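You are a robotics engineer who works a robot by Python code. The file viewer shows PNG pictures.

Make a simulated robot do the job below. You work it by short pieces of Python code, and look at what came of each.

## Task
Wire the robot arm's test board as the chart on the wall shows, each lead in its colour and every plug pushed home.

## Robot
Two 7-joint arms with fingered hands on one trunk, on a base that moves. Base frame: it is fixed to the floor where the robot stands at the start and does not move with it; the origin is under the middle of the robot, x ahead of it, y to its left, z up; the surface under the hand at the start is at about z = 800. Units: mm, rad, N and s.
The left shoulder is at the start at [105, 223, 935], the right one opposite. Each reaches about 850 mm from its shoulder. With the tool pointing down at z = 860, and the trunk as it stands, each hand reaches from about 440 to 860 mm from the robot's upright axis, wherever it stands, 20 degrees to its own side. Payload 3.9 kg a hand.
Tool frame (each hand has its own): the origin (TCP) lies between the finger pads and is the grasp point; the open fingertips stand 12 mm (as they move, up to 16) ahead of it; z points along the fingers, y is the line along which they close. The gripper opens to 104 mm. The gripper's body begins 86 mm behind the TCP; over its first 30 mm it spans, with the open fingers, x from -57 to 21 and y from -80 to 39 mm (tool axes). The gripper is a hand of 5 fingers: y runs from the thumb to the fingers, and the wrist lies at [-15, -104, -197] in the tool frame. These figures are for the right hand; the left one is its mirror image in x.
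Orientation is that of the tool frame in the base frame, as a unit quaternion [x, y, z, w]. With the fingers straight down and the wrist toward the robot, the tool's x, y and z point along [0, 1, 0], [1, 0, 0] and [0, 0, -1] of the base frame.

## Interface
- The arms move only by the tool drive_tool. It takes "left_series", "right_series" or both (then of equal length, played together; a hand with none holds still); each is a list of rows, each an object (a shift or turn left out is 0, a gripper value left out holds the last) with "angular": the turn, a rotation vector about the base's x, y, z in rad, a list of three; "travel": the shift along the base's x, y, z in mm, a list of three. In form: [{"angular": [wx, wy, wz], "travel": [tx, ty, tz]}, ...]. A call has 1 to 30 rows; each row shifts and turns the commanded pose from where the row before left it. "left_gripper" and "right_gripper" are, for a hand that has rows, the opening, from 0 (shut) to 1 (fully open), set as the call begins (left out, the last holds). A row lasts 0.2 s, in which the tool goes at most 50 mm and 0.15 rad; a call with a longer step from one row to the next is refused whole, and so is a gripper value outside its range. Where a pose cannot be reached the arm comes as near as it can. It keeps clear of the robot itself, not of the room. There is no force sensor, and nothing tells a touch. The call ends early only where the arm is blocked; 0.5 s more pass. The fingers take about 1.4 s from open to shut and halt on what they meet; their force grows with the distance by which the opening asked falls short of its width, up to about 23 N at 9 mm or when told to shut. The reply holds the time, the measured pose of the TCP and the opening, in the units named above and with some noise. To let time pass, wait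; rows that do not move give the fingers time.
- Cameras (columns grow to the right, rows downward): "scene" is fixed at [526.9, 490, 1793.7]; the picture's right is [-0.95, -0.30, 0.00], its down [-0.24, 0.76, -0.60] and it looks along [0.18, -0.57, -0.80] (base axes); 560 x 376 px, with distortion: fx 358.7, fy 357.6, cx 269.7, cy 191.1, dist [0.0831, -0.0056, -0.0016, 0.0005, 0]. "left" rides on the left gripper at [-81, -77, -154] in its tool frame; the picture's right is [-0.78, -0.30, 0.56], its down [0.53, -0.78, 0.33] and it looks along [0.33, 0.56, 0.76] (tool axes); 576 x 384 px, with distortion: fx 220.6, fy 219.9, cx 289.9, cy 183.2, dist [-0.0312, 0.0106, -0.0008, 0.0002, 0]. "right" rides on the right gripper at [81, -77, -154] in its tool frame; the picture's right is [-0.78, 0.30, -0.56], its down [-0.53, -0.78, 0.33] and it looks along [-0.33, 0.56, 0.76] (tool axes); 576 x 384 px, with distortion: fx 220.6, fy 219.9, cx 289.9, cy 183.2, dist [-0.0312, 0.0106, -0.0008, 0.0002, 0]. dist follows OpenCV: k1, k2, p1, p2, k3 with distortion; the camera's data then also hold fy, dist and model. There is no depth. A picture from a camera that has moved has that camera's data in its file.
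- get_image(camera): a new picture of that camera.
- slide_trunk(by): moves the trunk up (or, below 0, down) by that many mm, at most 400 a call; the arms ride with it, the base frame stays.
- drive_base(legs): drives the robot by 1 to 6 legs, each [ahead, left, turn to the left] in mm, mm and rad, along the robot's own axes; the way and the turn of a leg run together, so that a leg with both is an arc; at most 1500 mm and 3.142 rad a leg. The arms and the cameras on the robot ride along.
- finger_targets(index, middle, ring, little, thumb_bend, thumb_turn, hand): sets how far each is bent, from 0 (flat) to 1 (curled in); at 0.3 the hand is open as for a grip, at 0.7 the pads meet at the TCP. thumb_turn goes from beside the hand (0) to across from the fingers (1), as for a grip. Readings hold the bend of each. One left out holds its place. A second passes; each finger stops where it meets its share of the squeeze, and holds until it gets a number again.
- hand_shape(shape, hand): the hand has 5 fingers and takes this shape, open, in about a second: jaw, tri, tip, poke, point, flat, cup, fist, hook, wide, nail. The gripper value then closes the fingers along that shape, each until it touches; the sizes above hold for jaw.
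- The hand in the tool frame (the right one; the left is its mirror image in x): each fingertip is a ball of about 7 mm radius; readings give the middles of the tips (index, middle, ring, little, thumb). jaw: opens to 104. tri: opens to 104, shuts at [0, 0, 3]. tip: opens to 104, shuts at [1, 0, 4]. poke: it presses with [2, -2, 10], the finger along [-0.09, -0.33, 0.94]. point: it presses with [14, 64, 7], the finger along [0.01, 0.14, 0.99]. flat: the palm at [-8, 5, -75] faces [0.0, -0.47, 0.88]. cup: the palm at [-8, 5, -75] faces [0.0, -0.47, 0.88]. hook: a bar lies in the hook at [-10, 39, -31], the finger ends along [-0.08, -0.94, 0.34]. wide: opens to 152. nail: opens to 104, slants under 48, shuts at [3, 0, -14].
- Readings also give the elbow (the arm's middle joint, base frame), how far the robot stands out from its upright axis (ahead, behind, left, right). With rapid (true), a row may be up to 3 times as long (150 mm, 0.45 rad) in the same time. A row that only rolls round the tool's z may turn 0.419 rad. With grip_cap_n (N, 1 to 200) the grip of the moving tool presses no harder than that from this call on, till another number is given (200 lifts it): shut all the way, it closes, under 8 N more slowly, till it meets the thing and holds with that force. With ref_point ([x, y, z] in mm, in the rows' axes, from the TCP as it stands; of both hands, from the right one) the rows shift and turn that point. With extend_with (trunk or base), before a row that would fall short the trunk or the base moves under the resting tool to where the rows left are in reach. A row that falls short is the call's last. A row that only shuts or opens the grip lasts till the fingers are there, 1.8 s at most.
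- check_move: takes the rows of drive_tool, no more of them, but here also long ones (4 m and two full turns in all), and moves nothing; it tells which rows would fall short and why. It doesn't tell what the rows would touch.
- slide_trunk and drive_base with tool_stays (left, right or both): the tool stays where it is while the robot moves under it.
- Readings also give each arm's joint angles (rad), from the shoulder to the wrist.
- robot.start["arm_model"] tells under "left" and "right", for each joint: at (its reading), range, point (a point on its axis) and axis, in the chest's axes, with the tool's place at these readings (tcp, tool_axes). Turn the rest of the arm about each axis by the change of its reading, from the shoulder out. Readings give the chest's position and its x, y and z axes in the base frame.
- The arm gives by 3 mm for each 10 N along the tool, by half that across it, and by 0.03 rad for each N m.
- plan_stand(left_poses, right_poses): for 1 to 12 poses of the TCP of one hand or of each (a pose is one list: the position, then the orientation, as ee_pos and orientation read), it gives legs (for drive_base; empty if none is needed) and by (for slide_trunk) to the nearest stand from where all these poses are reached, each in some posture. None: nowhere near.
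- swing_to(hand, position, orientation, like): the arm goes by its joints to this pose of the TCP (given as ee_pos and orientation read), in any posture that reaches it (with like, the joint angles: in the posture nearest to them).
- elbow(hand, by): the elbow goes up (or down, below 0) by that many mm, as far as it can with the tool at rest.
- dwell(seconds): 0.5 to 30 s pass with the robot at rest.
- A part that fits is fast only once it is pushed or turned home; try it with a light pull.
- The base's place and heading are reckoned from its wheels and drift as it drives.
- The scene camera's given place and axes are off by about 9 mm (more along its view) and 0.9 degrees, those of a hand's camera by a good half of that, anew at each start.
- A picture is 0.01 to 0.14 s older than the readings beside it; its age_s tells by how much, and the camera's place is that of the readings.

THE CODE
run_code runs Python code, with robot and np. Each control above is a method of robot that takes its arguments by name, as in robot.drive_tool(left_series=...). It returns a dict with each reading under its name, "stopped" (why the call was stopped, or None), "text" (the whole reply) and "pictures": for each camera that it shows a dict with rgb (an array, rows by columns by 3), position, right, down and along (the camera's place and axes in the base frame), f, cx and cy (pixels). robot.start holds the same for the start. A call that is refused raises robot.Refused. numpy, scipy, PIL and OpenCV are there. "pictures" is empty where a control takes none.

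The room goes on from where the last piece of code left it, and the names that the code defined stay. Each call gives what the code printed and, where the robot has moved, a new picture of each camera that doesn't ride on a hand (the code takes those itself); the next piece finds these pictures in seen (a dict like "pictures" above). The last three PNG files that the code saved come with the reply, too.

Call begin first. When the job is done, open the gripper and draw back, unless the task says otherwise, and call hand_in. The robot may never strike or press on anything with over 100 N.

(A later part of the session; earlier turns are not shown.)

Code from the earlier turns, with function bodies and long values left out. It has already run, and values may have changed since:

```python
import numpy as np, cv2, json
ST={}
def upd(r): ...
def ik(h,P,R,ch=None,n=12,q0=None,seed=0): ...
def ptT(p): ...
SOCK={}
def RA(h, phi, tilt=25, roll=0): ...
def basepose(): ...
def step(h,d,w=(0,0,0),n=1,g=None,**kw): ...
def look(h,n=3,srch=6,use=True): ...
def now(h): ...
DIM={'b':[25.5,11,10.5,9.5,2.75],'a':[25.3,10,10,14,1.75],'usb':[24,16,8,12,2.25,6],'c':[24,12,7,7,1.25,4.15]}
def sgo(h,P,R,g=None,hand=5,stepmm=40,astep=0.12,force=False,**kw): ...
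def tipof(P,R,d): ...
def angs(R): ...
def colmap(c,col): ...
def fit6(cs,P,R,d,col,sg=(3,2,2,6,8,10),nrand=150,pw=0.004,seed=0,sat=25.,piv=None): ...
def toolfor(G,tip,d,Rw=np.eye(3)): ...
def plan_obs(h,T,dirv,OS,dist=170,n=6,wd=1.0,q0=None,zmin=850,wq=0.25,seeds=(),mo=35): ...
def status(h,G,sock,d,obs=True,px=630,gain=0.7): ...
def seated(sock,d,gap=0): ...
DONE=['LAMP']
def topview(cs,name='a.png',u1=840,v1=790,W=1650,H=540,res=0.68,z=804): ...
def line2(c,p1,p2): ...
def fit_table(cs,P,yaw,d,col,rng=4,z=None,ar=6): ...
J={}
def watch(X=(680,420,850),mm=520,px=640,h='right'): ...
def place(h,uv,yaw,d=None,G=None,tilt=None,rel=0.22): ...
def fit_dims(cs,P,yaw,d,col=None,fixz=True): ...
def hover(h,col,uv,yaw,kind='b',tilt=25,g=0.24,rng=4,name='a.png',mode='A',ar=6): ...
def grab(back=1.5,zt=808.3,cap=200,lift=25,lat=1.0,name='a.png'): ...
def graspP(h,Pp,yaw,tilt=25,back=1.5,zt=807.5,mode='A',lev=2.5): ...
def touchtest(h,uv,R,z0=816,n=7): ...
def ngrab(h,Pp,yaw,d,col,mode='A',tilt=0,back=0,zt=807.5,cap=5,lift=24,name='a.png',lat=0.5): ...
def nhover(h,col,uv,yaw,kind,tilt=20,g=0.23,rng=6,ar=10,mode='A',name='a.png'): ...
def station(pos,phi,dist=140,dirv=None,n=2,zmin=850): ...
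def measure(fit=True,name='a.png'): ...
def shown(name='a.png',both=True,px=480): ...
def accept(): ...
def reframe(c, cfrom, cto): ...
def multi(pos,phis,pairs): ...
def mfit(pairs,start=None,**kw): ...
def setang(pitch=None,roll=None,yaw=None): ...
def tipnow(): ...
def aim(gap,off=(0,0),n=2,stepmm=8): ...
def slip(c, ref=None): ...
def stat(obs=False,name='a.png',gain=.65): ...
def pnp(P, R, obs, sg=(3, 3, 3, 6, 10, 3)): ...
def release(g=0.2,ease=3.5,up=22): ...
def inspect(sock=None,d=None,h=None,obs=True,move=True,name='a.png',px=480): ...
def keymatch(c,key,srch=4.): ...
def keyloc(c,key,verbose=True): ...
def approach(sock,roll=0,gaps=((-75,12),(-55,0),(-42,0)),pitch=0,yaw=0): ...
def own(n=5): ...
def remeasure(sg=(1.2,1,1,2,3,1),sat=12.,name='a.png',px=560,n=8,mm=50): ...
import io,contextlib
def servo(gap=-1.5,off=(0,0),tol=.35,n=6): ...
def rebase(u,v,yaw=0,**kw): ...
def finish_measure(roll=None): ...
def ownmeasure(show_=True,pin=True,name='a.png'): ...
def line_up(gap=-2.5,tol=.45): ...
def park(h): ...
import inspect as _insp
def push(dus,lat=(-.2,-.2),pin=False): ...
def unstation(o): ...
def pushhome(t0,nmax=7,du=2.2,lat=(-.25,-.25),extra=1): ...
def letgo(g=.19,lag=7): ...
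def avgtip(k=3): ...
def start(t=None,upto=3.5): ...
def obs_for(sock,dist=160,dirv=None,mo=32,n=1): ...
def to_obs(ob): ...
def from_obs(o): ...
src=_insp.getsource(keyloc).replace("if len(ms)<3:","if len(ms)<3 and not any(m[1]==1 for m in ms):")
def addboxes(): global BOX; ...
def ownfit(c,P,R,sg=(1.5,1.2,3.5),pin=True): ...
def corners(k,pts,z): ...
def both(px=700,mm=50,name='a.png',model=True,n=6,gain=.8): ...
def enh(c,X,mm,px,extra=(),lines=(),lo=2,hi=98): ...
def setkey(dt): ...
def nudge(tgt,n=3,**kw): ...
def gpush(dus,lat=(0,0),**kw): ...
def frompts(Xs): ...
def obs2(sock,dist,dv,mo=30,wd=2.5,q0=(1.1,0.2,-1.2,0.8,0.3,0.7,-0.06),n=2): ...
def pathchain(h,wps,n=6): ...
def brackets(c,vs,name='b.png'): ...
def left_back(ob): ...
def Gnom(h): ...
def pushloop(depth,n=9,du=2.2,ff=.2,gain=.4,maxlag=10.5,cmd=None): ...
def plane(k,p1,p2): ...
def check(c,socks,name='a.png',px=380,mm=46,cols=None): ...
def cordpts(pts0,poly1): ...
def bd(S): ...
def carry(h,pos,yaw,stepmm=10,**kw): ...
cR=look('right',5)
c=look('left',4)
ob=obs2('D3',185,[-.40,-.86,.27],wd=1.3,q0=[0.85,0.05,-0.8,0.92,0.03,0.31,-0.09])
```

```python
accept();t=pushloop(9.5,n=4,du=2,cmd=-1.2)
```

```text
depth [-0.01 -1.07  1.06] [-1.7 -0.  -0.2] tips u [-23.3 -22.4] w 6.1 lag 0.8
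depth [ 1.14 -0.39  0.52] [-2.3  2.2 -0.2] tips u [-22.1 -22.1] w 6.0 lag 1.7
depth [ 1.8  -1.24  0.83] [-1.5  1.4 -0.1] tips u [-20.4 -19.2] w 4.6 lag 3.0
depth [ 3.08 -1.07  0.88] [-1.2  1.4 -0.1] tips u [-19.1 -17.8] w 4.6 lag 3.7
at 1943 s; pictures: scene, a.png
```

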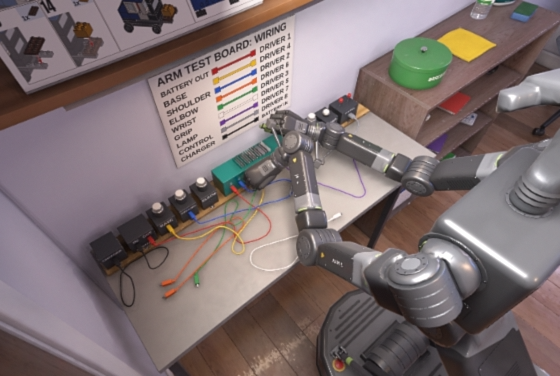

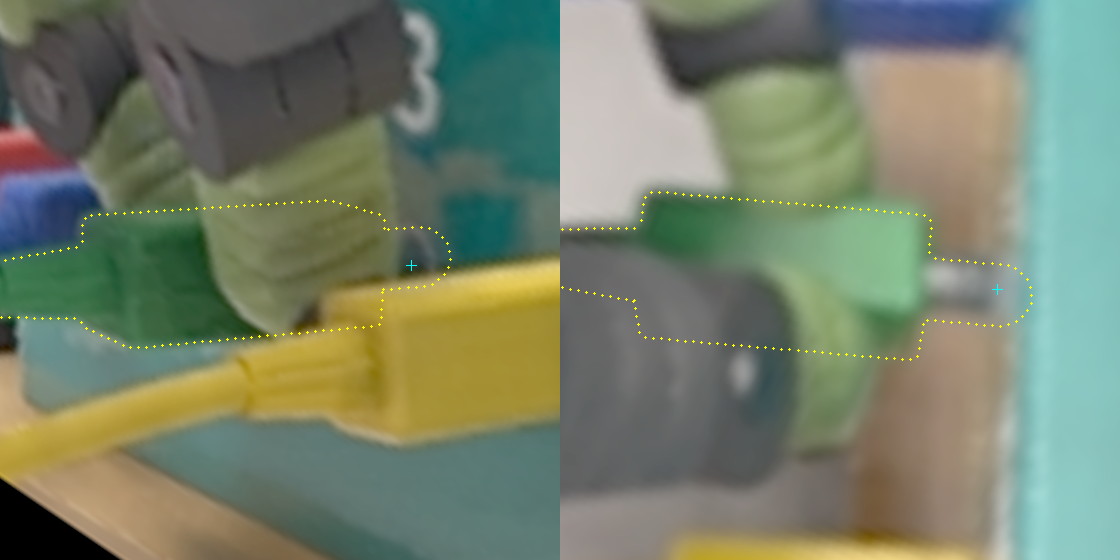

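```python
t=pushloop(9.5,n=6,du=2.2,cmd=J['cmd'],gain=.2)
```

```text
depth [ 3.65 -1.11  0.95] [-0.9 -0.2  0. ] tips u [-17.8 -17.9] w 4.6 lag 5.3
depth [ 4.15 -1.26  1.08] [-1.3 -1.3  0.1] tips u [-16.9 -17.1] w 4.6 lag 7.1
depth [ 8.   -1.15  1.14] [-1.7 -1.1  0.1] tips u [-13.3 -14. ] w 4.6 lag 5.4
depth [ 9.08 -1.14  0.97] [-1.3 -0.8  0.1] tips u [-12.6 -13.4] w 4.6 lag 6.5
depth [ 9.36 -0.98  0.92] [-1.  -0.8 -0.1] tips u [-11.8 -12.6] w 4.6 lag 8.4
at 1949 s; pictures: scene, a.png
```

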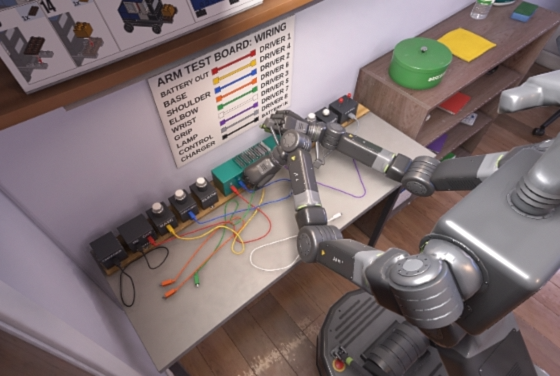

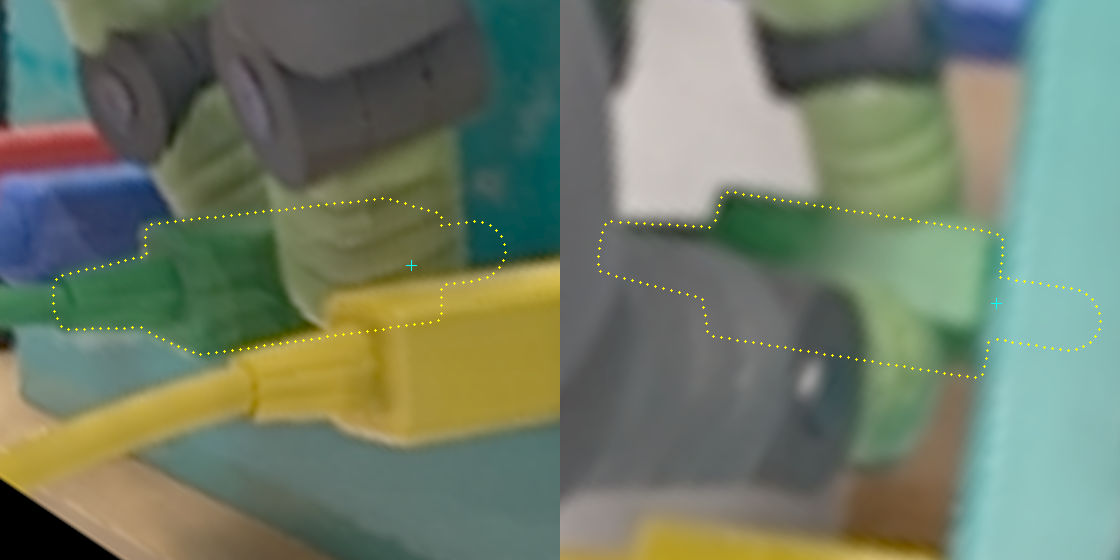

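```python
letgo(g=.16,lag=8);cs=inspect(obs=True,name='b.png');DONE.append('D3');addboxes()
from_obs('right')
p,R=now('left');sgo('left',[730,340,950],R);sgo('left',[670,520,960],RA('left',-50,20));c0=look('left',4)
sgo('left',[640,690,950],RA('left',-45,12));c1=look('left',6)
topview([c0,c1],v1=740,u1=820,W=1600,H=900,res=.32);
```

```text
[86, 10]
right -> [860.  37. 977.] clear [ 41.  75. 133.] q [ 0.67  0.28 -0.4   1.29 -1.    0.5   1.04]
right -> [669. -79. 980.] clear [156. 224. 217.] q [ 1.95  1.12 -2.04  2.06  1.21 -0.64  1.3 ]
left -> [729. 340. 951.] clear [100.  67. 232.] q [ 0.68 -0.08 -0.24  1.76 -0.78 -2.02  1.48]
left -> [670. 519. 959.] clear [137. 107. 476.] q [ 0.48  0.42  0.35  2.01  0.32 -1.81  0.6 ]
left -> [641. 688. 949.] clear [ 59.  86. 498.] q [ 0.46  0.66  0.53  1.68  0.39 -1.68  0.37]
at 1970 s; pictures: scene, b.png, a.png
```

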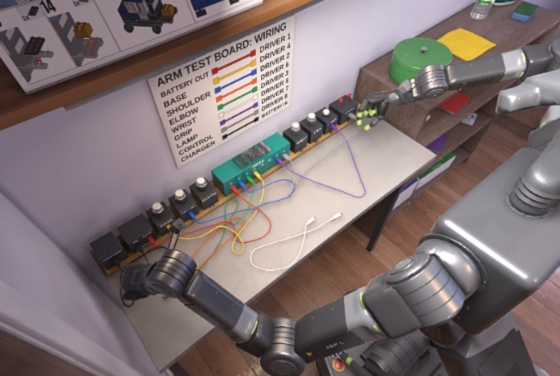

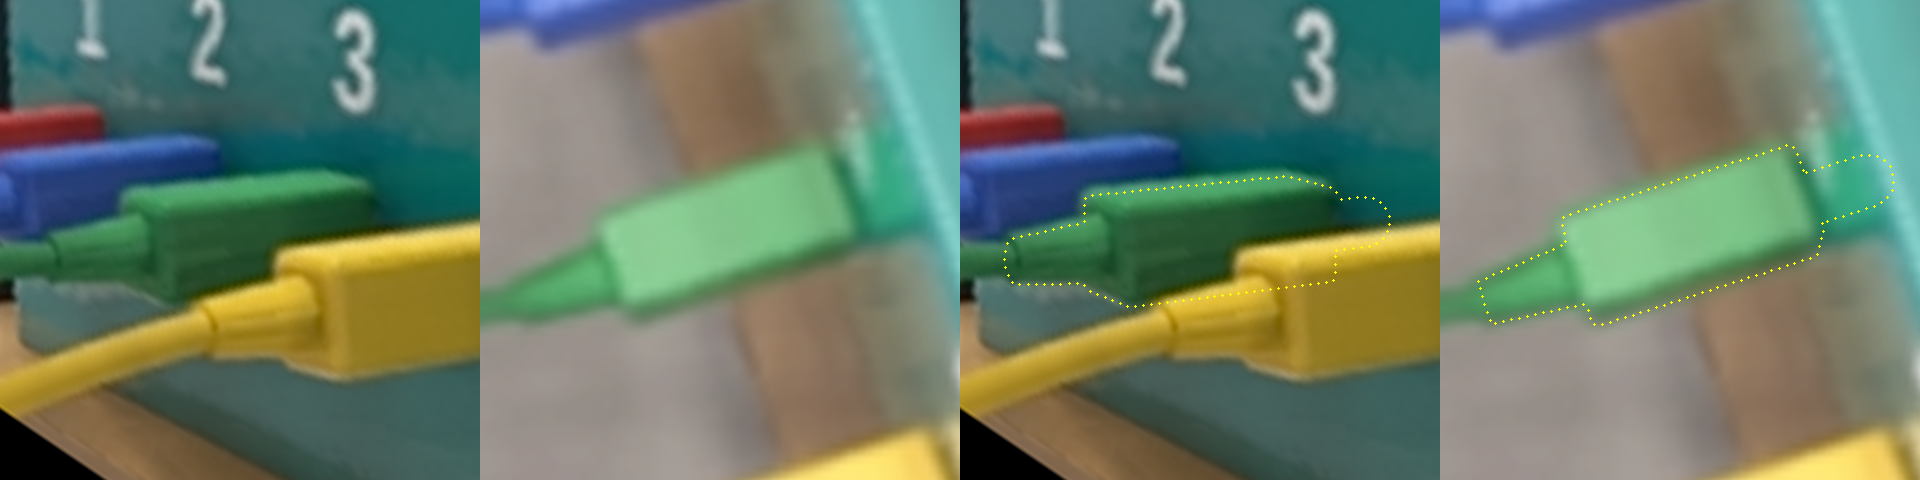

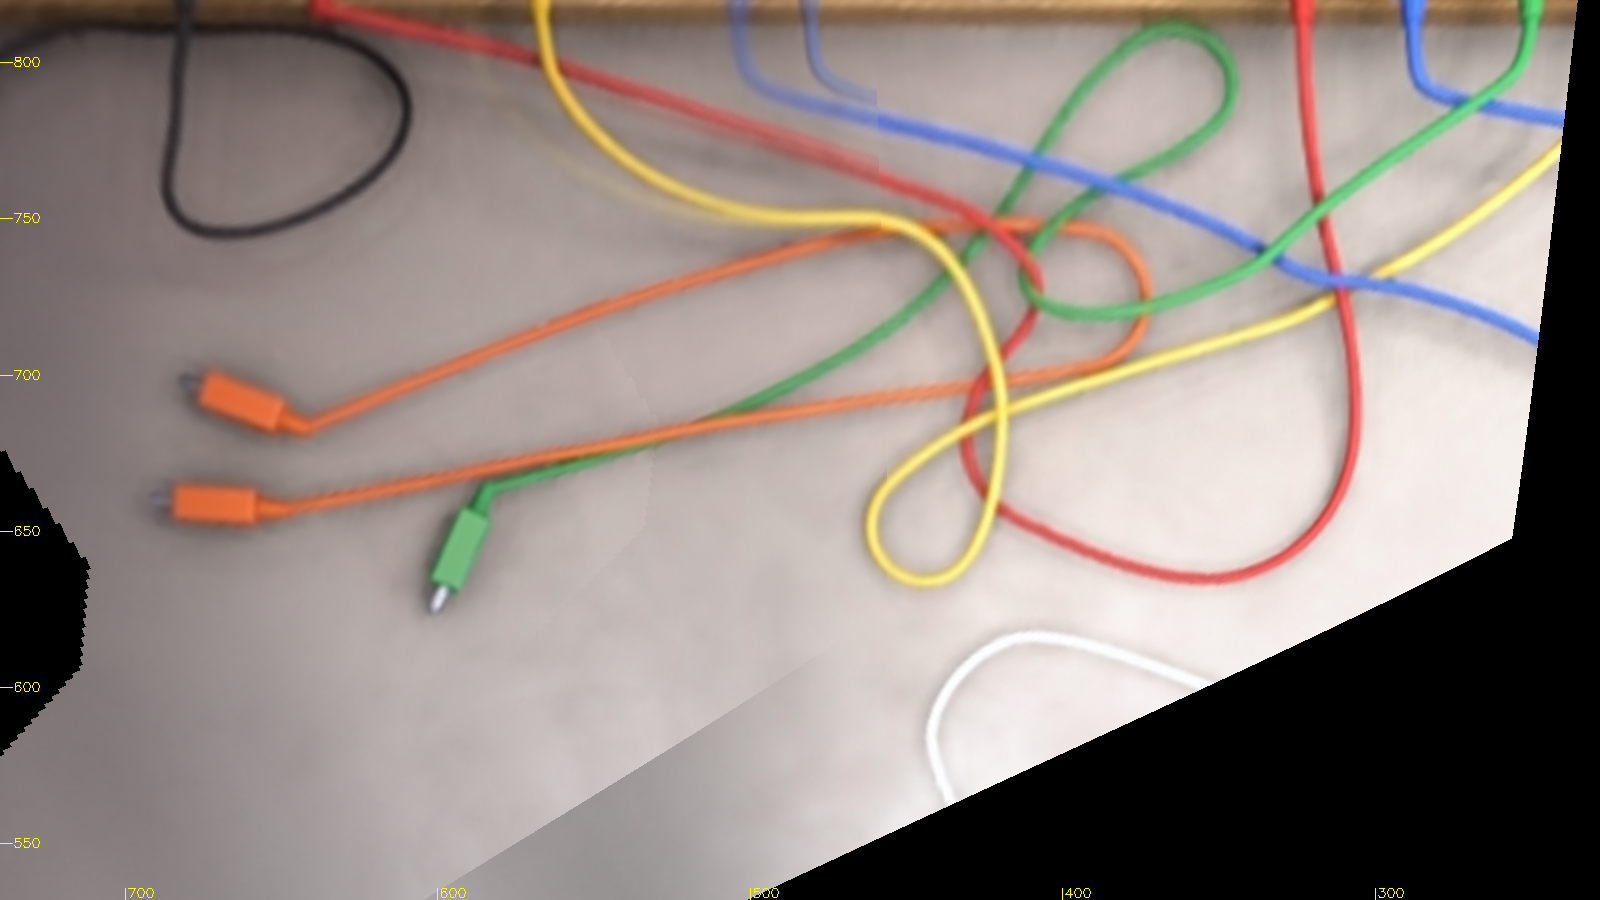

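```python
b=basepose()
for (uv,y) in (((692,663),70),((659,671),87)):
  for bv in (110,30,-30,-90):
    P,R=graspP('left',[uv[0],uv[1]+b[1]-bv,805.1],y,25,2.5,811.8);r=ik('left',P,R,n=5,q0=np.array([.9,-.1,.3,1.,-1,-1.9,2.]));print(uv,bv,[('%.2f'%x[0],x[1].round(1).tolist()) for x in r[:2]])
```

```text
(692, 663) 110 [('0.44', [1.4, 0.0, 1.8, 0.6, 0.8, 1.4, -0.7]), ('0.37', [1.1, 0.1, 0.9, 0.6, 1.6, 1.6, -0.8])]
(692, 663) 30 []
(692, 663) -30 []
(692, 663) -90 []
(659, 671) 110 [('0.34', [1.3, 0.2, 1.6, 0.4, 1.0, 1.7, -0.5]), ('0.27', [1.2, 0.2, 1.3, 0.4, 1.3, 1.7, -0.5])]
(659, 671) 30 []
(659, 671) -30 []
(659, 671) -90 []
at 1970 s; pictures: none, as the robot has not moved
```

```python
hover('left','orange',(659,671),87,tilt=0,mode='B',rng=4,g=.19);print(ptT(ST['left_elbow']))
```

```text
left -> [660. 708. 875.] clear [ 25.  25. 506.] q [ 0.43  0.78  0.46  1.3   0.87 -1.42 -0.56]
plug [658.9 671. ] yaw 85.6 score 0.41
matches 13 13 bias [-1.4 -0.1  1.4] clear [ 27.  30. 503.]
[307.95  556.923 941.   ]
at 1973 s; pictures: scene, a.png
```

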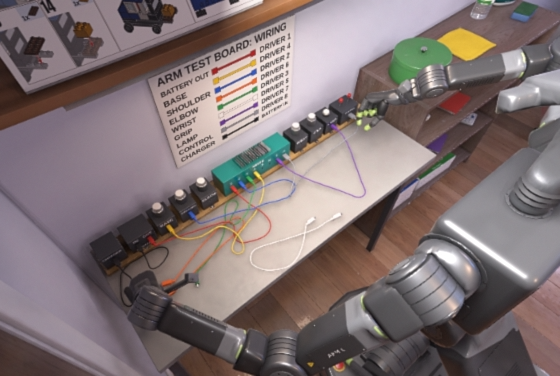

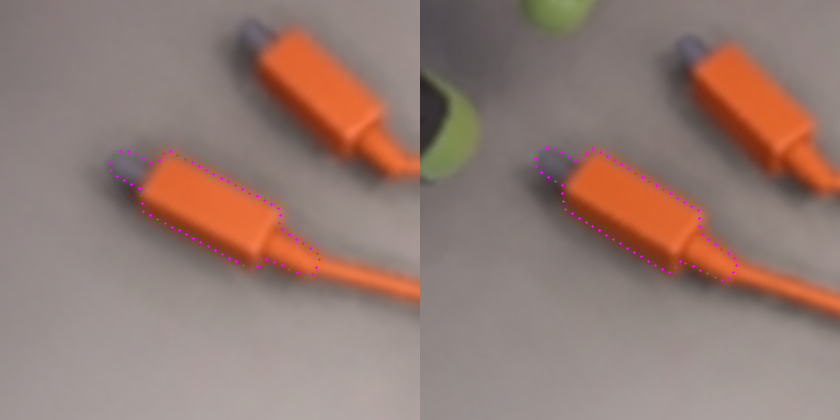

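```python
grab(back=0,zt=808.5,lat=0,name='b.png');assert ST['left_width']>2
step('left',[-10,-10,45],n=4)
carry('left',(610,570,885),130);carry('left',(600,450,880),168);carry('left',(620,340,870),185);print(ST['left_width'])
place('left',(645,250),185)
sgo('left',[640,370,920],RA('left',-70,15));c=look('left',4);cR=look('right',4);print(ptT(ST['left_elbow']))
topview([c,cR],v1=560,W=1300,H=760,res=.42);
```

```text
tips [[676.2, 668.7, 812.0], [640.3, 671.5, 811.1]]
width 2.7 [-2.0, 7.7, 4.3] [1.2, -11.6, 2.9]
left -> [611. 571. 894.] clear [ 82. 148. 483.] q [ 0.25  0.47  0.34  2.06  0.13 -1.76  0.44]
left -> [601. 452. 887.] clear [ 76.  93. 350.] q [ 0.41 -0.07  0.09  2.06 -0.86 -2.    0.75]
left at [607.6 410.7 886.1] err [ 13.5 -69.3  -7. ] [-0.1  0.2 10.5] q [0.445, -0.204, 0.051, 1.988, -1.037, -2.004, 0.855] elb [356. 267. 874.]
Traceback (most recent call last):
  File "code259", line 3, in <module>
    carry('left',(610,570,885),130);carry('left',(600,450,880),168);carry('left',(620,340,870),185);print(ST['left_width'])
                                                                    ~~~~~^^^^^^^^^^^^^^^^^^^^^^^^^^
  File "code242", line 3, in carry
    G=J['G'];R=Rz(yaw)@G[1].T;sgo(h,np.array(pos,float)-R@G[0],R,stepmm=stepmm,astep=.08,**kw)
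                              ~~~^^^^^^^^^^^^^^^^^^^^^^^^^^^^^^^^^^^^^^^^^^^^^^^^^^^^^^^^^^^^^
  File "code32", line 19, in sgo
    if ST['stopped'] or np.linalg.norm(e)>8: raise RuntimeError('fell short %s %s'%(h,ST['text']))
                                             ^^^^^^^^^^^^^^^^^^^^^^^^^^^^^^^^^^^^^^^^^^^^^^^^^^^^^
RuntimeError: fell short left time: 1991.1
left_ee_pos: [734.1, 23.4, 884.2]
left_orientation: [0.328, 0.944, 0.019, 0.012]
left_width: 1.6
left_shape: tip
left_bend: [0.68, 1.0, 1.0, 1.0, 0.68, 1.0]
left_fingertips: [[-1.4, 8.0, 3.6], [7.2, -1.3, -58.5], [25.0, -4.2, -66.0], [37.3, -5.7, -70.2], [-1.3, -12.7, 4.3]]
left_joint angles: [0.445, -0.204, 0.051, 1.988, -1.037, -2.004, 0.855]
left_elbow: [442.7, 37.8, 874.2]
left hand out of reach, approached as far as the arm can: row 5 (row 5: the arm would meet the robot's body; short by 6.0 mm and 0.017 rad)
right_ee_pos: [520.5, -423.4, 979.7]
right_orientation: [0.851, 0.467, 0.212, -0.113]
right_width: 18.0
right_shape: tip
right_bend: [0.63, 0.93, 0.95, 0.96, 0.63, 1.0]
right_fingertips: [[0.2, 14.5, 4.6], [-9.4, -4.1, -46.8], [-25.0, -7.3, -55.7], [-36.4, -7.7, -62.1], [1.3, -16.4, 2.4]]
right_joint angles: [2.004, 1.115, -2.087, 2.059, 1.23, -0.628, 1.297]
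right_elbow: [88.7, -528.9, 1217.3]
left joints allow a turn about the tool's z of: [5.236, 0.0]
trunk travel left (down, up): [-279.0, 112.0]
robot x, y, heading: [218.2, -3.8, -0.569]
stands out: [524.0, 379.0, 343.0, 586.0]
chest position: [205.2, 2.4, 1164.4]
chest axes: [[0.8385, -0.5429, -0.0479], [0.5435, 0.8394, 0.0012], [0.0395, -0.0271, 0.9989]]
at 1991 s; pictures: scene, b.png
```

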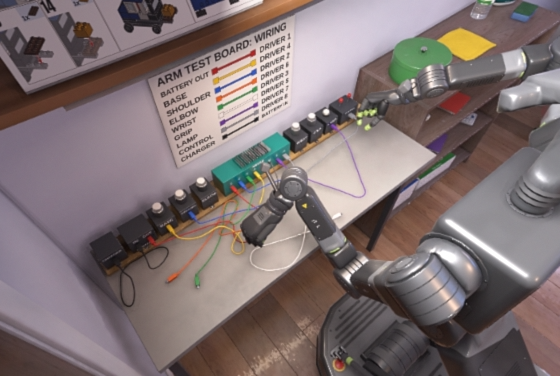

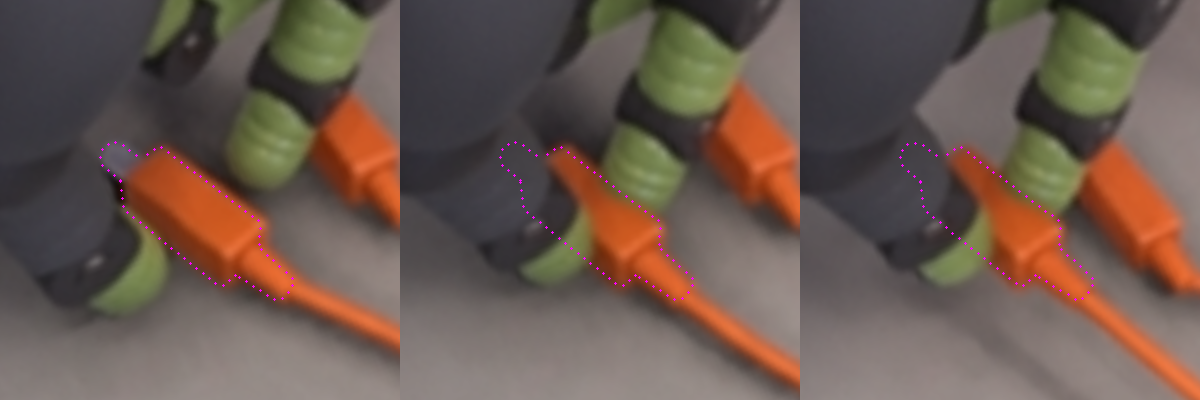

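```python
carry('left',(625,420,875),172)
rebase(187,-40);print(now('left')[0],ST['left_width'])
place('left',(645,255),178)
sgo('left',[640,370,920],RA('left',-70,15));c=look('left',4);cR=look('right',4);print(ptT(ST['left_elbow']))
topview([c,cR],v1=560,W=1300,H=760,res=.42);
```

```text
left -> [627. 421. 883.] clear [ 71.  83. 319.] q [ 0.48 -0.14  0.04  1.93 -0.94 -2.01  0.87]
reloc [12, 38] shift [-1.213  2.318] mrad 2.0 med 0.06
base [183.87  -42.559  -0.215]
clear [ 72.  86. 318.] [121. 186. 318.]
[624.804 270.796 881.561] 1.6
left -> [645. 256. 837.] clear [ 27.  81. 312.] q [ 0.48 -0.1  -0.02  1.75 -0.87 -2.    1.14]
left -> [640. 370. 920.] clear [110. 118. 473.] q [ 0.4   0.36  0.49  1.98  0.47 -1.8   0.17]
[332.323 307.958 884.2  ]
at 2008 s; pictures: scene, a.png
```

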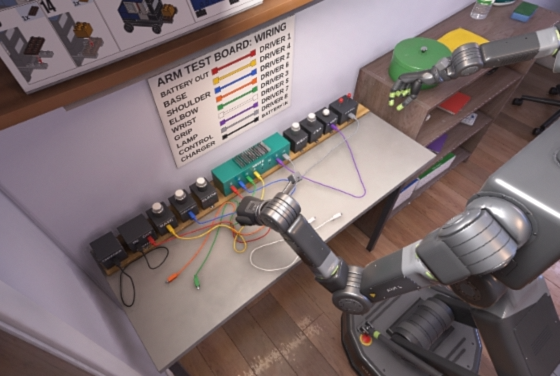

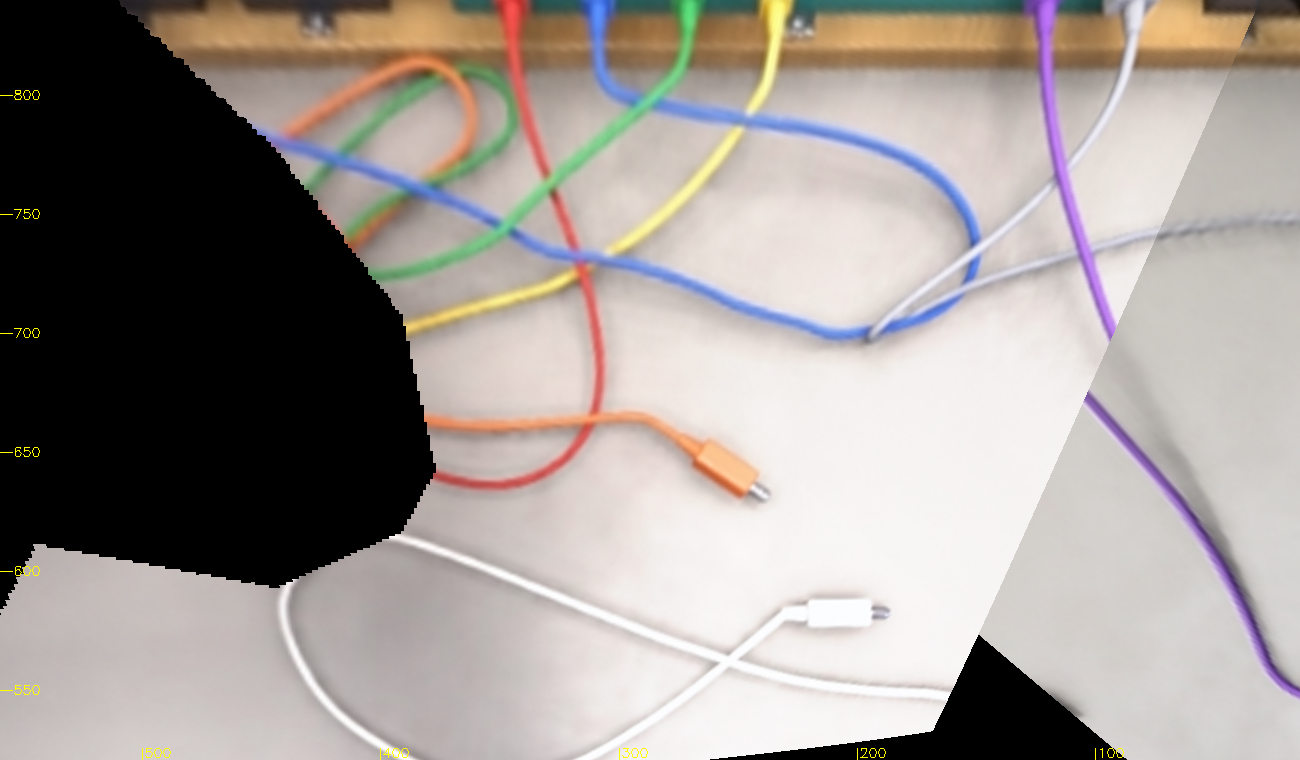

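```python
rebase(187,15)
J.update(h='left',d=DIM['b'],G=Gnom('left'));ob=obs2('D6',185,[-.40,-.86,.3],wd=1.3,q0=[0.85,0.05,-0.8,0.92,0.03,0.31,-0.09])
to_obs(ob)
hover('left','orange',(642.6,254.7),-126,rng=4,g=.2);print(ptT(ST['left_elbow']))
grab(back=2.5,zt=808,lat=0,name='b.png')
```

```text
reloc [28, 45] shift [-1.151 -1.259] mrad 1.3 med 0.05
base [190.497  11.774   0.03 ]
clear [111. 116. 473.] [157. 202. 473.]
holder {'ik': np.float64(0.01), 'hand': np.float64(5.28), 'arm': np.float64(68.98), 'oth': np.float64(178.87), 'q': array([ 0.8 , -0.15, -0.35,  1.16, -0.68, -1.75,  1.9 ])}
cost 2.3 D 229 env 30 oth 28 q [ 0.87  0.19 -0.78  1.05 -0.28  0.35  0.22] P [889.  37. 965.] cam [722. -22. 892.] uv [59. 59.]
cost 3.2 D 242 env 29 oth 29 q [ 0.78  0.14 -0.57  1.2   1.58 -0.27 -1.73] P [890.  23. 961.] cam [709. -22. 921.] uv [60. 60.]
right -> [858. -73. 995.] clear [ 60.  89. 434.] q [ 1.2   0.68 -1.48  1.35 -2.1  -0.5   2.63]
right -> [889.  36. 963.] clear [ 31. 102. 377.] q [ 1.17  0.34 -1.47  1.07 -2.06 -0.49  2.52]
left -> [668. 289. 875.] clear [ 66. 103. 267.] q [ 0.52  0.44  0.16  1.57  1.12 -1.74 -0.37]
plug [642.4 256.8] yaw -126.2 score 0.48
matches 20 17 bias [0.9 0.7 0.6] clear [ 30.  93. 269.]
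[344.436 373.207 897.5  ]
tips [[658.3, 248.5, 811.0], [628.3, 269.8, 811.0]]
width 5.6 [-2.2, 9.1, 3.7] [-0.9, -10.2, 2.6]
at 2029 s; pictures: scene, a.png, b.png
```

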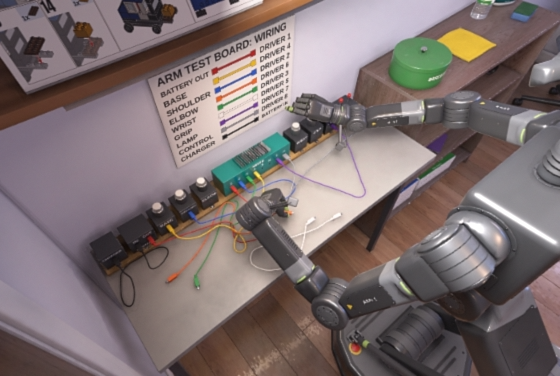

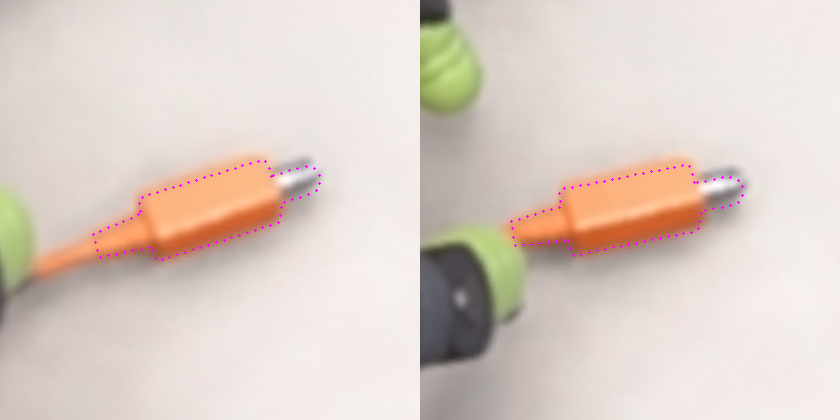

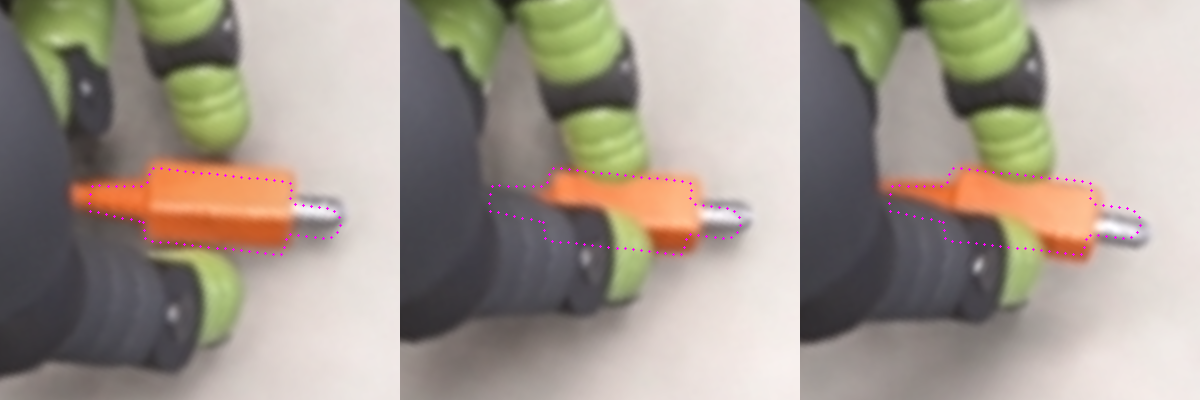

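```python
step('left',[0,0,35],n=3);carry('left',(675,215,880),-60,stepmm=16)
approach('D6',gaps=((-75,24),(-55,20),(-42,16)))
aim(-14,off=(0,8),n=1);aim(-11,off=(0,1),n=1);remeasure(sg=(2,2,1.5,6,6,3),mm=60)
```

```text
left -> [672. 218. 889.] clear [ 77. 117. 210.] q [ 0.28  0.22 -0.11  2.18  0.1  -1.59  0.87]
left -> [724. 180. 878.] clear [53. 67. 74.] q [ 0.6  -0.06 -0.48  1.64 -0.68 -2.02  1.81]
gap -75 matches 14 bias [0.5 1.2 0.6]
gap -55 matches 13 bias [-0.1  0.4  0. ]
gap -42 matches 9 bias None
tip [-13.9   0.    8.2]
tip [-11.6   0.1   1. ]
keyloc: too few 1
fit6 d [ 1.8 -1.2  0.1  0.2 -0.2  2.5] scores [0.508 0.508 0.507]
matches 84 0 tip-sock [-9.83 -1.12  1.24] [ 0.  -0.2  2.6] w 5.2
at 2044 s; pictures: scene, a.png
```

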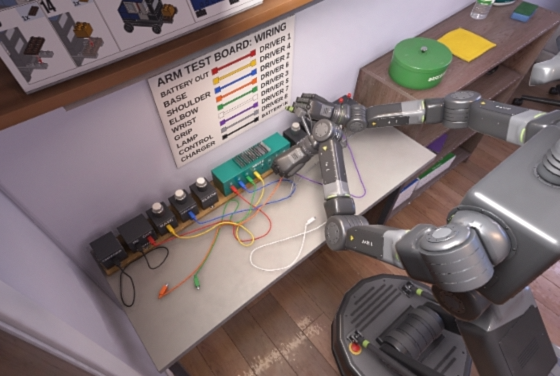

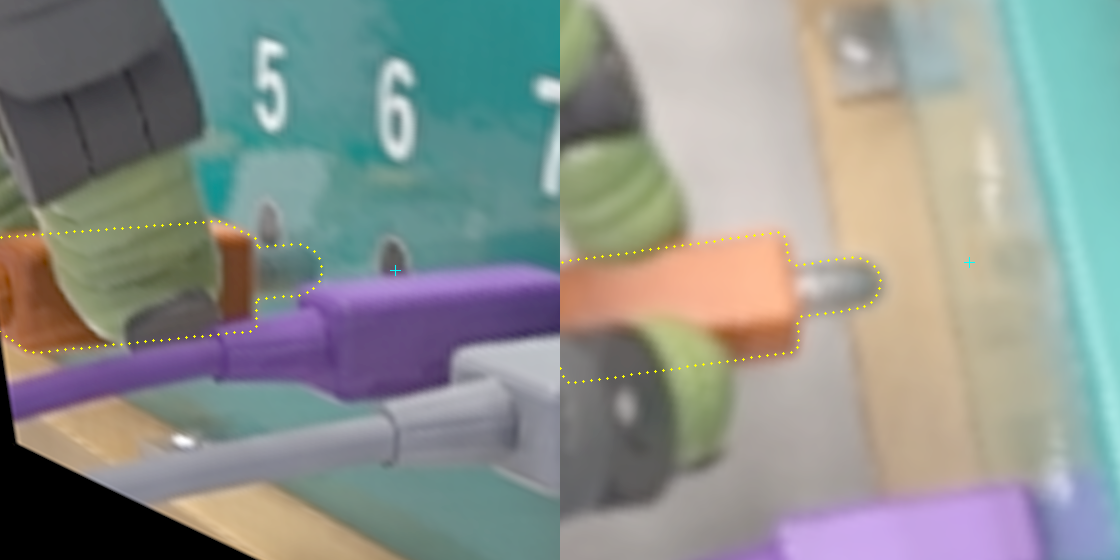

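```python
accept();print(J['cH']['position']);brackets(J['cH'],[227.9,33.4])
```

```text
[ 798.427   94.21  1024.31 ]
at 2044 s; pictures: b.png
```

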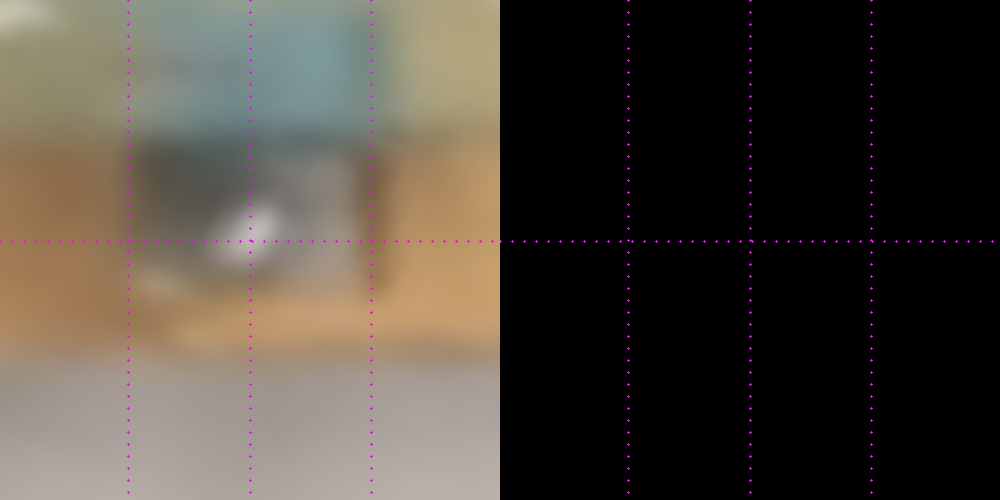

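```python
setkey([0,0,0]);servo(gap=-1.5)
```

```text
err [ 8.33  1.12 -1.24] [ 0.  -0.2  2.6]
err [0.09 0.83 0.25] [-1.1  0.8  2.5]
err [ 0.36  1.32 -0.6 ] [-1.7  0.3  2.4]
err [-0.27 -1.   -1.44] [-1.2 -2.4  2.4]
err [-0.28  0.47 -1.55] [-1.3 -2.9  2.4]
err [ 0.08 -0.7   0.11] [-1.1 -2.2  2.2]
err [-0.05  1.16  1.37]
at 2052 s; pictures: scene, a.png
```

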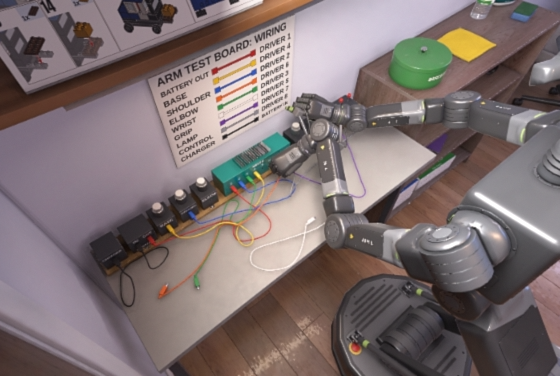

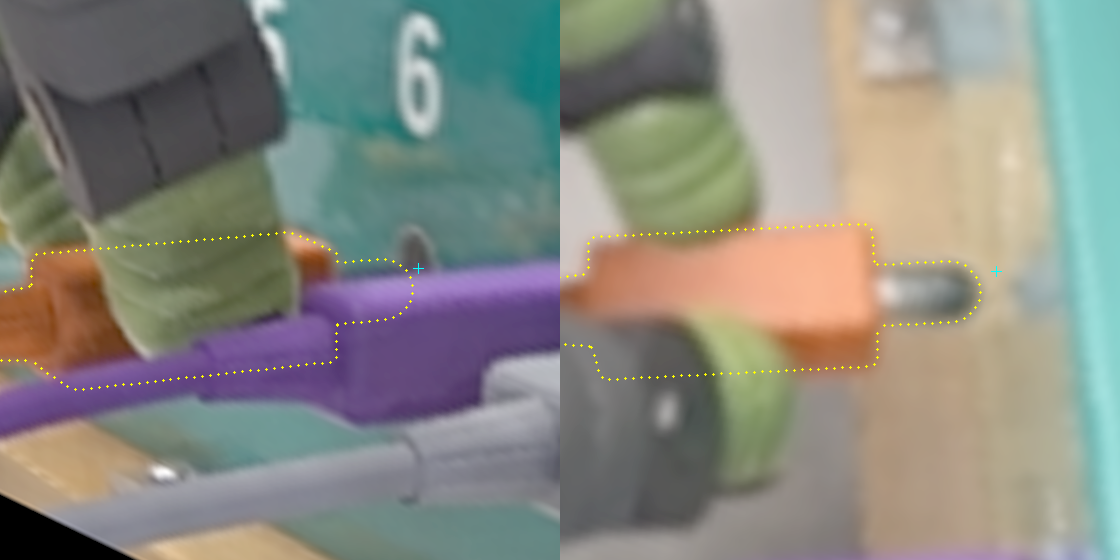

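```python
def servo2(gap=-1.,off=(0,0),tol=.55,n=6,k=.7):
    h=J['h'];s=SOCK[J['sock']]+[gap,off[0],off[1]]
    for i in range(n):
        e=s-tipof(J['Pf'],J['Rf'],J['d']);print('err',e.round(2),angs(J['Rf']),J['cH'].get('kshift',np.zeros(0)).round(1))
        if np.abs(e[1:]).max()<tol and abs(e[0])<1: return True
        accept();step(h,e*[.8,k,k],n=2);upd(robot.dwell(seconds=.5))
        with contextlib.redirect_stdout(io.StringIO()): remeasure(sg=(1,.7,.7,1,1,.5),n=6)
    print('err',(s-tipof(J['Pf'],J['Rf'],J['d'])).round(2));return False
servo2(off=(0,.3))
```

```text
err [0.45 1.16 1.67] [-1.  -0.6  2.2] []
err [ 0.46 -0.33  0.38] [-0.5 -0.8  2.1] []
at 2055 s; pictures: scene, a.png
```

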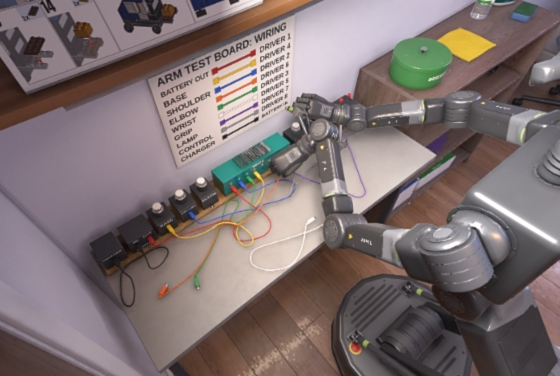

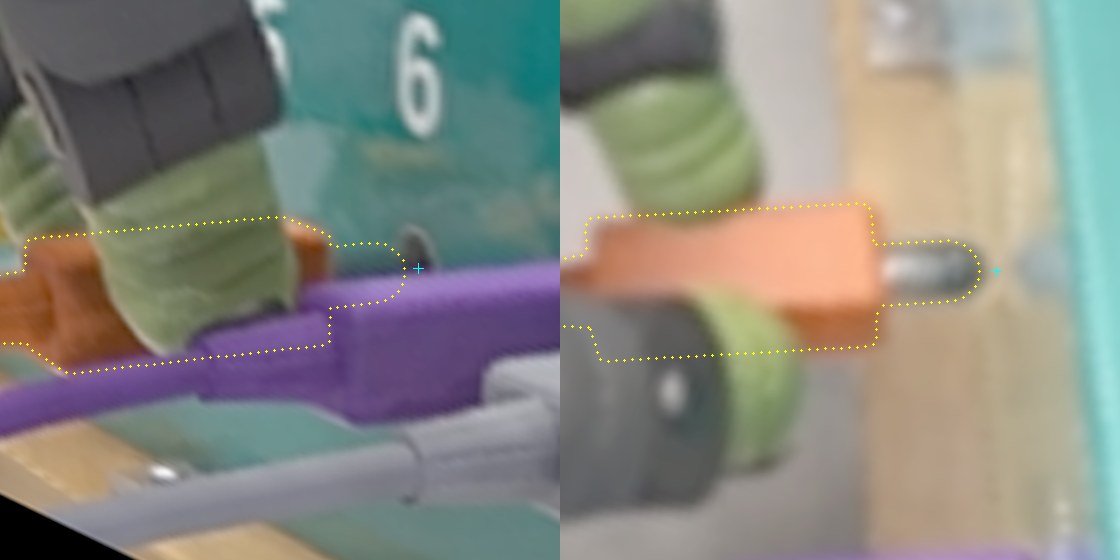

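```python
c=J['cH'];print(c['nm'],[(m[0],m[1]) for m in keymatch(c,J['key'])])
k=keyloc(c,J['key']);brackets(c,[228.4])
```

```text
0 [(array([841.6,  89. , 888. ]), 0), (array([870.6,  89. , 888. ]), 0)]
keyloc: too few 2
at 2055 s; pictures: b.png
```

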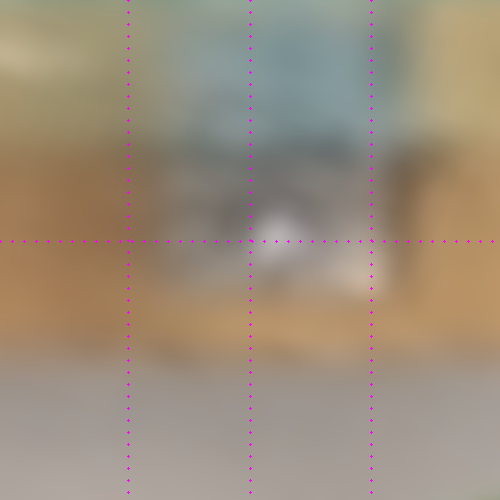

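```python
src=src.replace("if len(ms)<3 and","if len(ms)<2 and");exec(src)
src2=_insp.getsource(keymatch).replace("if mx<.8 or","if mx<(.8 if kind==0 else .62) or");exec(src2)
accept();remeasure(sg=(1,.7,.7,1,1,.5),n=6);brackets(J['cH'],[228.4])
servo2(off=(0,.3))
```

```text
keyloc 2 shift [-0.    0.61 -0.02] res [0.01 0.02]
fit6 d [ 0.4  0.1 -0.2  0.5 -0.1 -0.1] scores [0.48 0.48 0.48]
matches 81 0 tip-sock [-1.11  1.13 -0.24] [-0.1 -0.9  2. ] w 5.2
err [ 0.11 -1.13  0.54] [-0.1 -0.9  2. ] [-0.   0.6 -0. ]
err [0.09 0.22 0.09] [-0.4 -0.5  2. ] [ 0.  -0.1  0. ]
at 2064 s; pictures: scene, b.png, a.png
```

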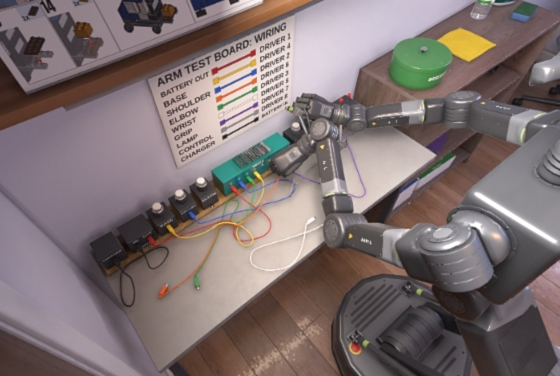

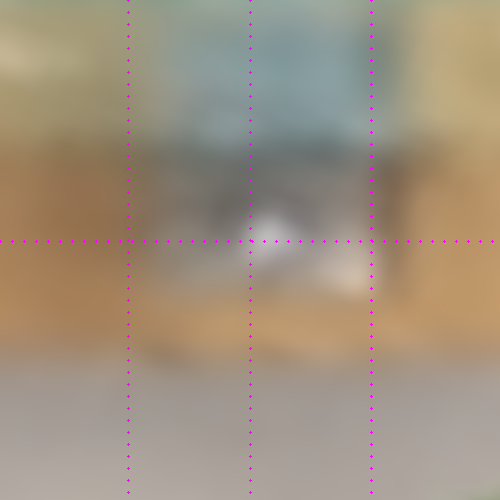

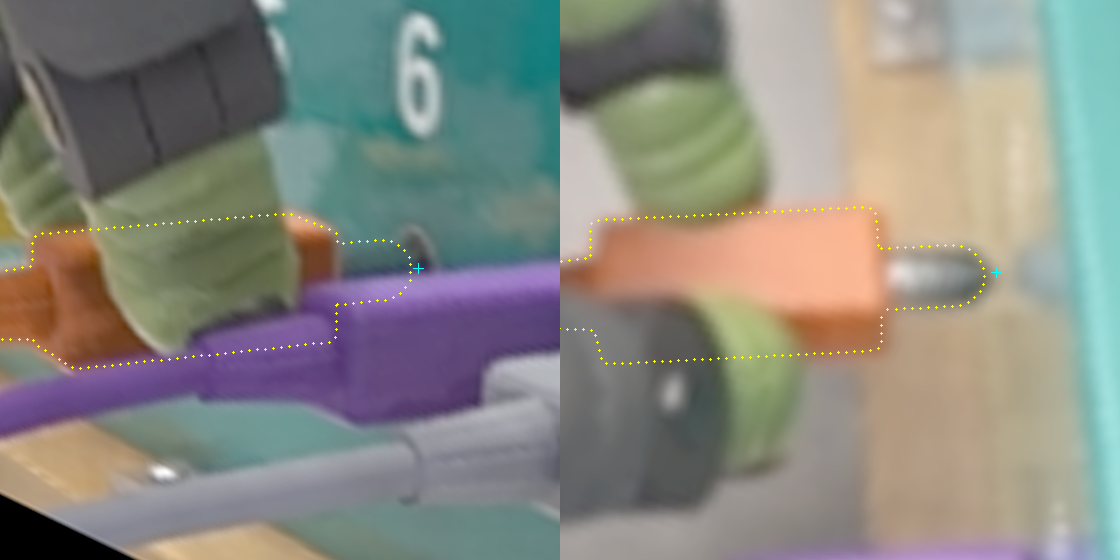

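```python
t=pushloop(9.5,n=10,gain=.3)
```

```text
depth [1.09 0.16 0.3 ] [-0.1 -1.9  1.9] tips u [-24.8 -24.2] w 5.3 lag 0.0
depth [1.23 0.05 1.82] [ 0.3 -4.3  1.8] tips u [-25.1 -23.5] w 4.8 lag 2.1
depth [2.24 0.28 1.86] [ 0.1 -4.   1.7] tips u [-23.6 -22.1] w 4.3 lag 3.3
depth [3.57 0.15 1.63] [-0.4 -4.3  1.7] tips u [-22.4 -20.9] w 4.3 lag 4.1
depth [5.01 0.16 0.51] [-0.4 -3.   1.6] tips u [-20.3 -19.1] w 4.1 lag 4.9
depth [7.59 0.17 1.69] [-0.  -4.8  1.6] tips u [-17.6 -16.3] w 4.1 lag 4.5
depth [8.76 0.02 1.9 ] [ 0.2 -4.8  1.5] tips u [-15.3 -14. ] w 4.1 lag 5.6
depth [ 8.93 -0.08  1.77] [ 0.4 -2.2  1.3] tips u [-14.5 -13.9] w 4.4 lag 7.6
at 2077 s; pictures: scene, a.png
```

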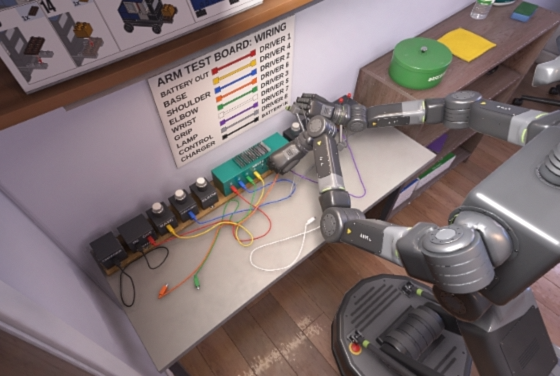

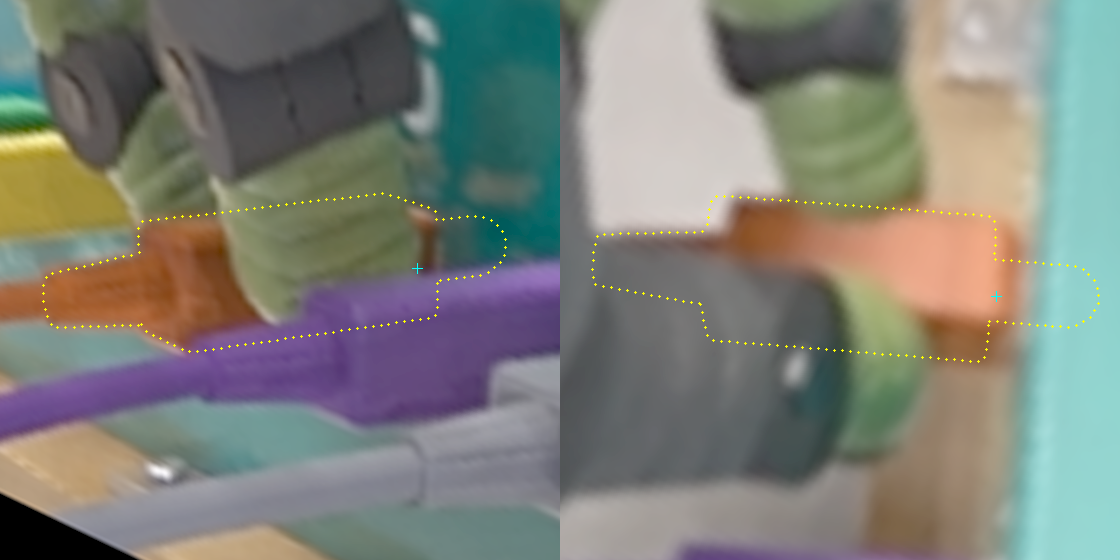

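```python
letgo(g=.16,lag=7.5);cs=inspect(obs=True,name='b.png');DONE.append('D6');addboxes()
from_obs('right')
p,R=now('left');sgo('left',[730,250,950],R);sgo('left',[670,420,960],RA('left',-50,20))
rebase(187,110);c0=look('left',4)
sgo('left',[640,690,950],RA('left',-45,12));c1=look('left',6)
topview([c0,c1],v1=740,u1=820,W=1600,H=900,res=.32);
```

```text
[86, 4]
right -> [858. -73. 995.] clear [ 61.  87. 132.] q [ 1.2   0.68 -1.49  1.35 -2.1  -0.49  2.62]
right -> [ 670. -178.  980.] clear [155. 198. 217.] q [ 2.    1.13 -2.08  2.06  1.25 -0.63  1.27]
left -> [730. 250. 949.] clear [ 99.  67. 240.] q [ 0.68 -0.07 -0.24  1.77 -0.77 -2.01  1.48]
left -> [670. 420. 960.] clear [150. 106. 475.] q [ 0.48  0.41  0.34  2.03  0.3  -1.82  0.61]
reloc [31, 59] shift [1.971 0.194] mrad 0.9 med 0.05
base [189.319 112.95    0.141]
clear [140. 108. 475.] [157. 225. 475.]
left -> [640. 688. 950.] clear [ 59.  84. 498.] q [ 0.46  0.65  0.53  1.7   0.38 -1.69  0.37]
at 2101 s; pictures: scene, b.png, a.png
```

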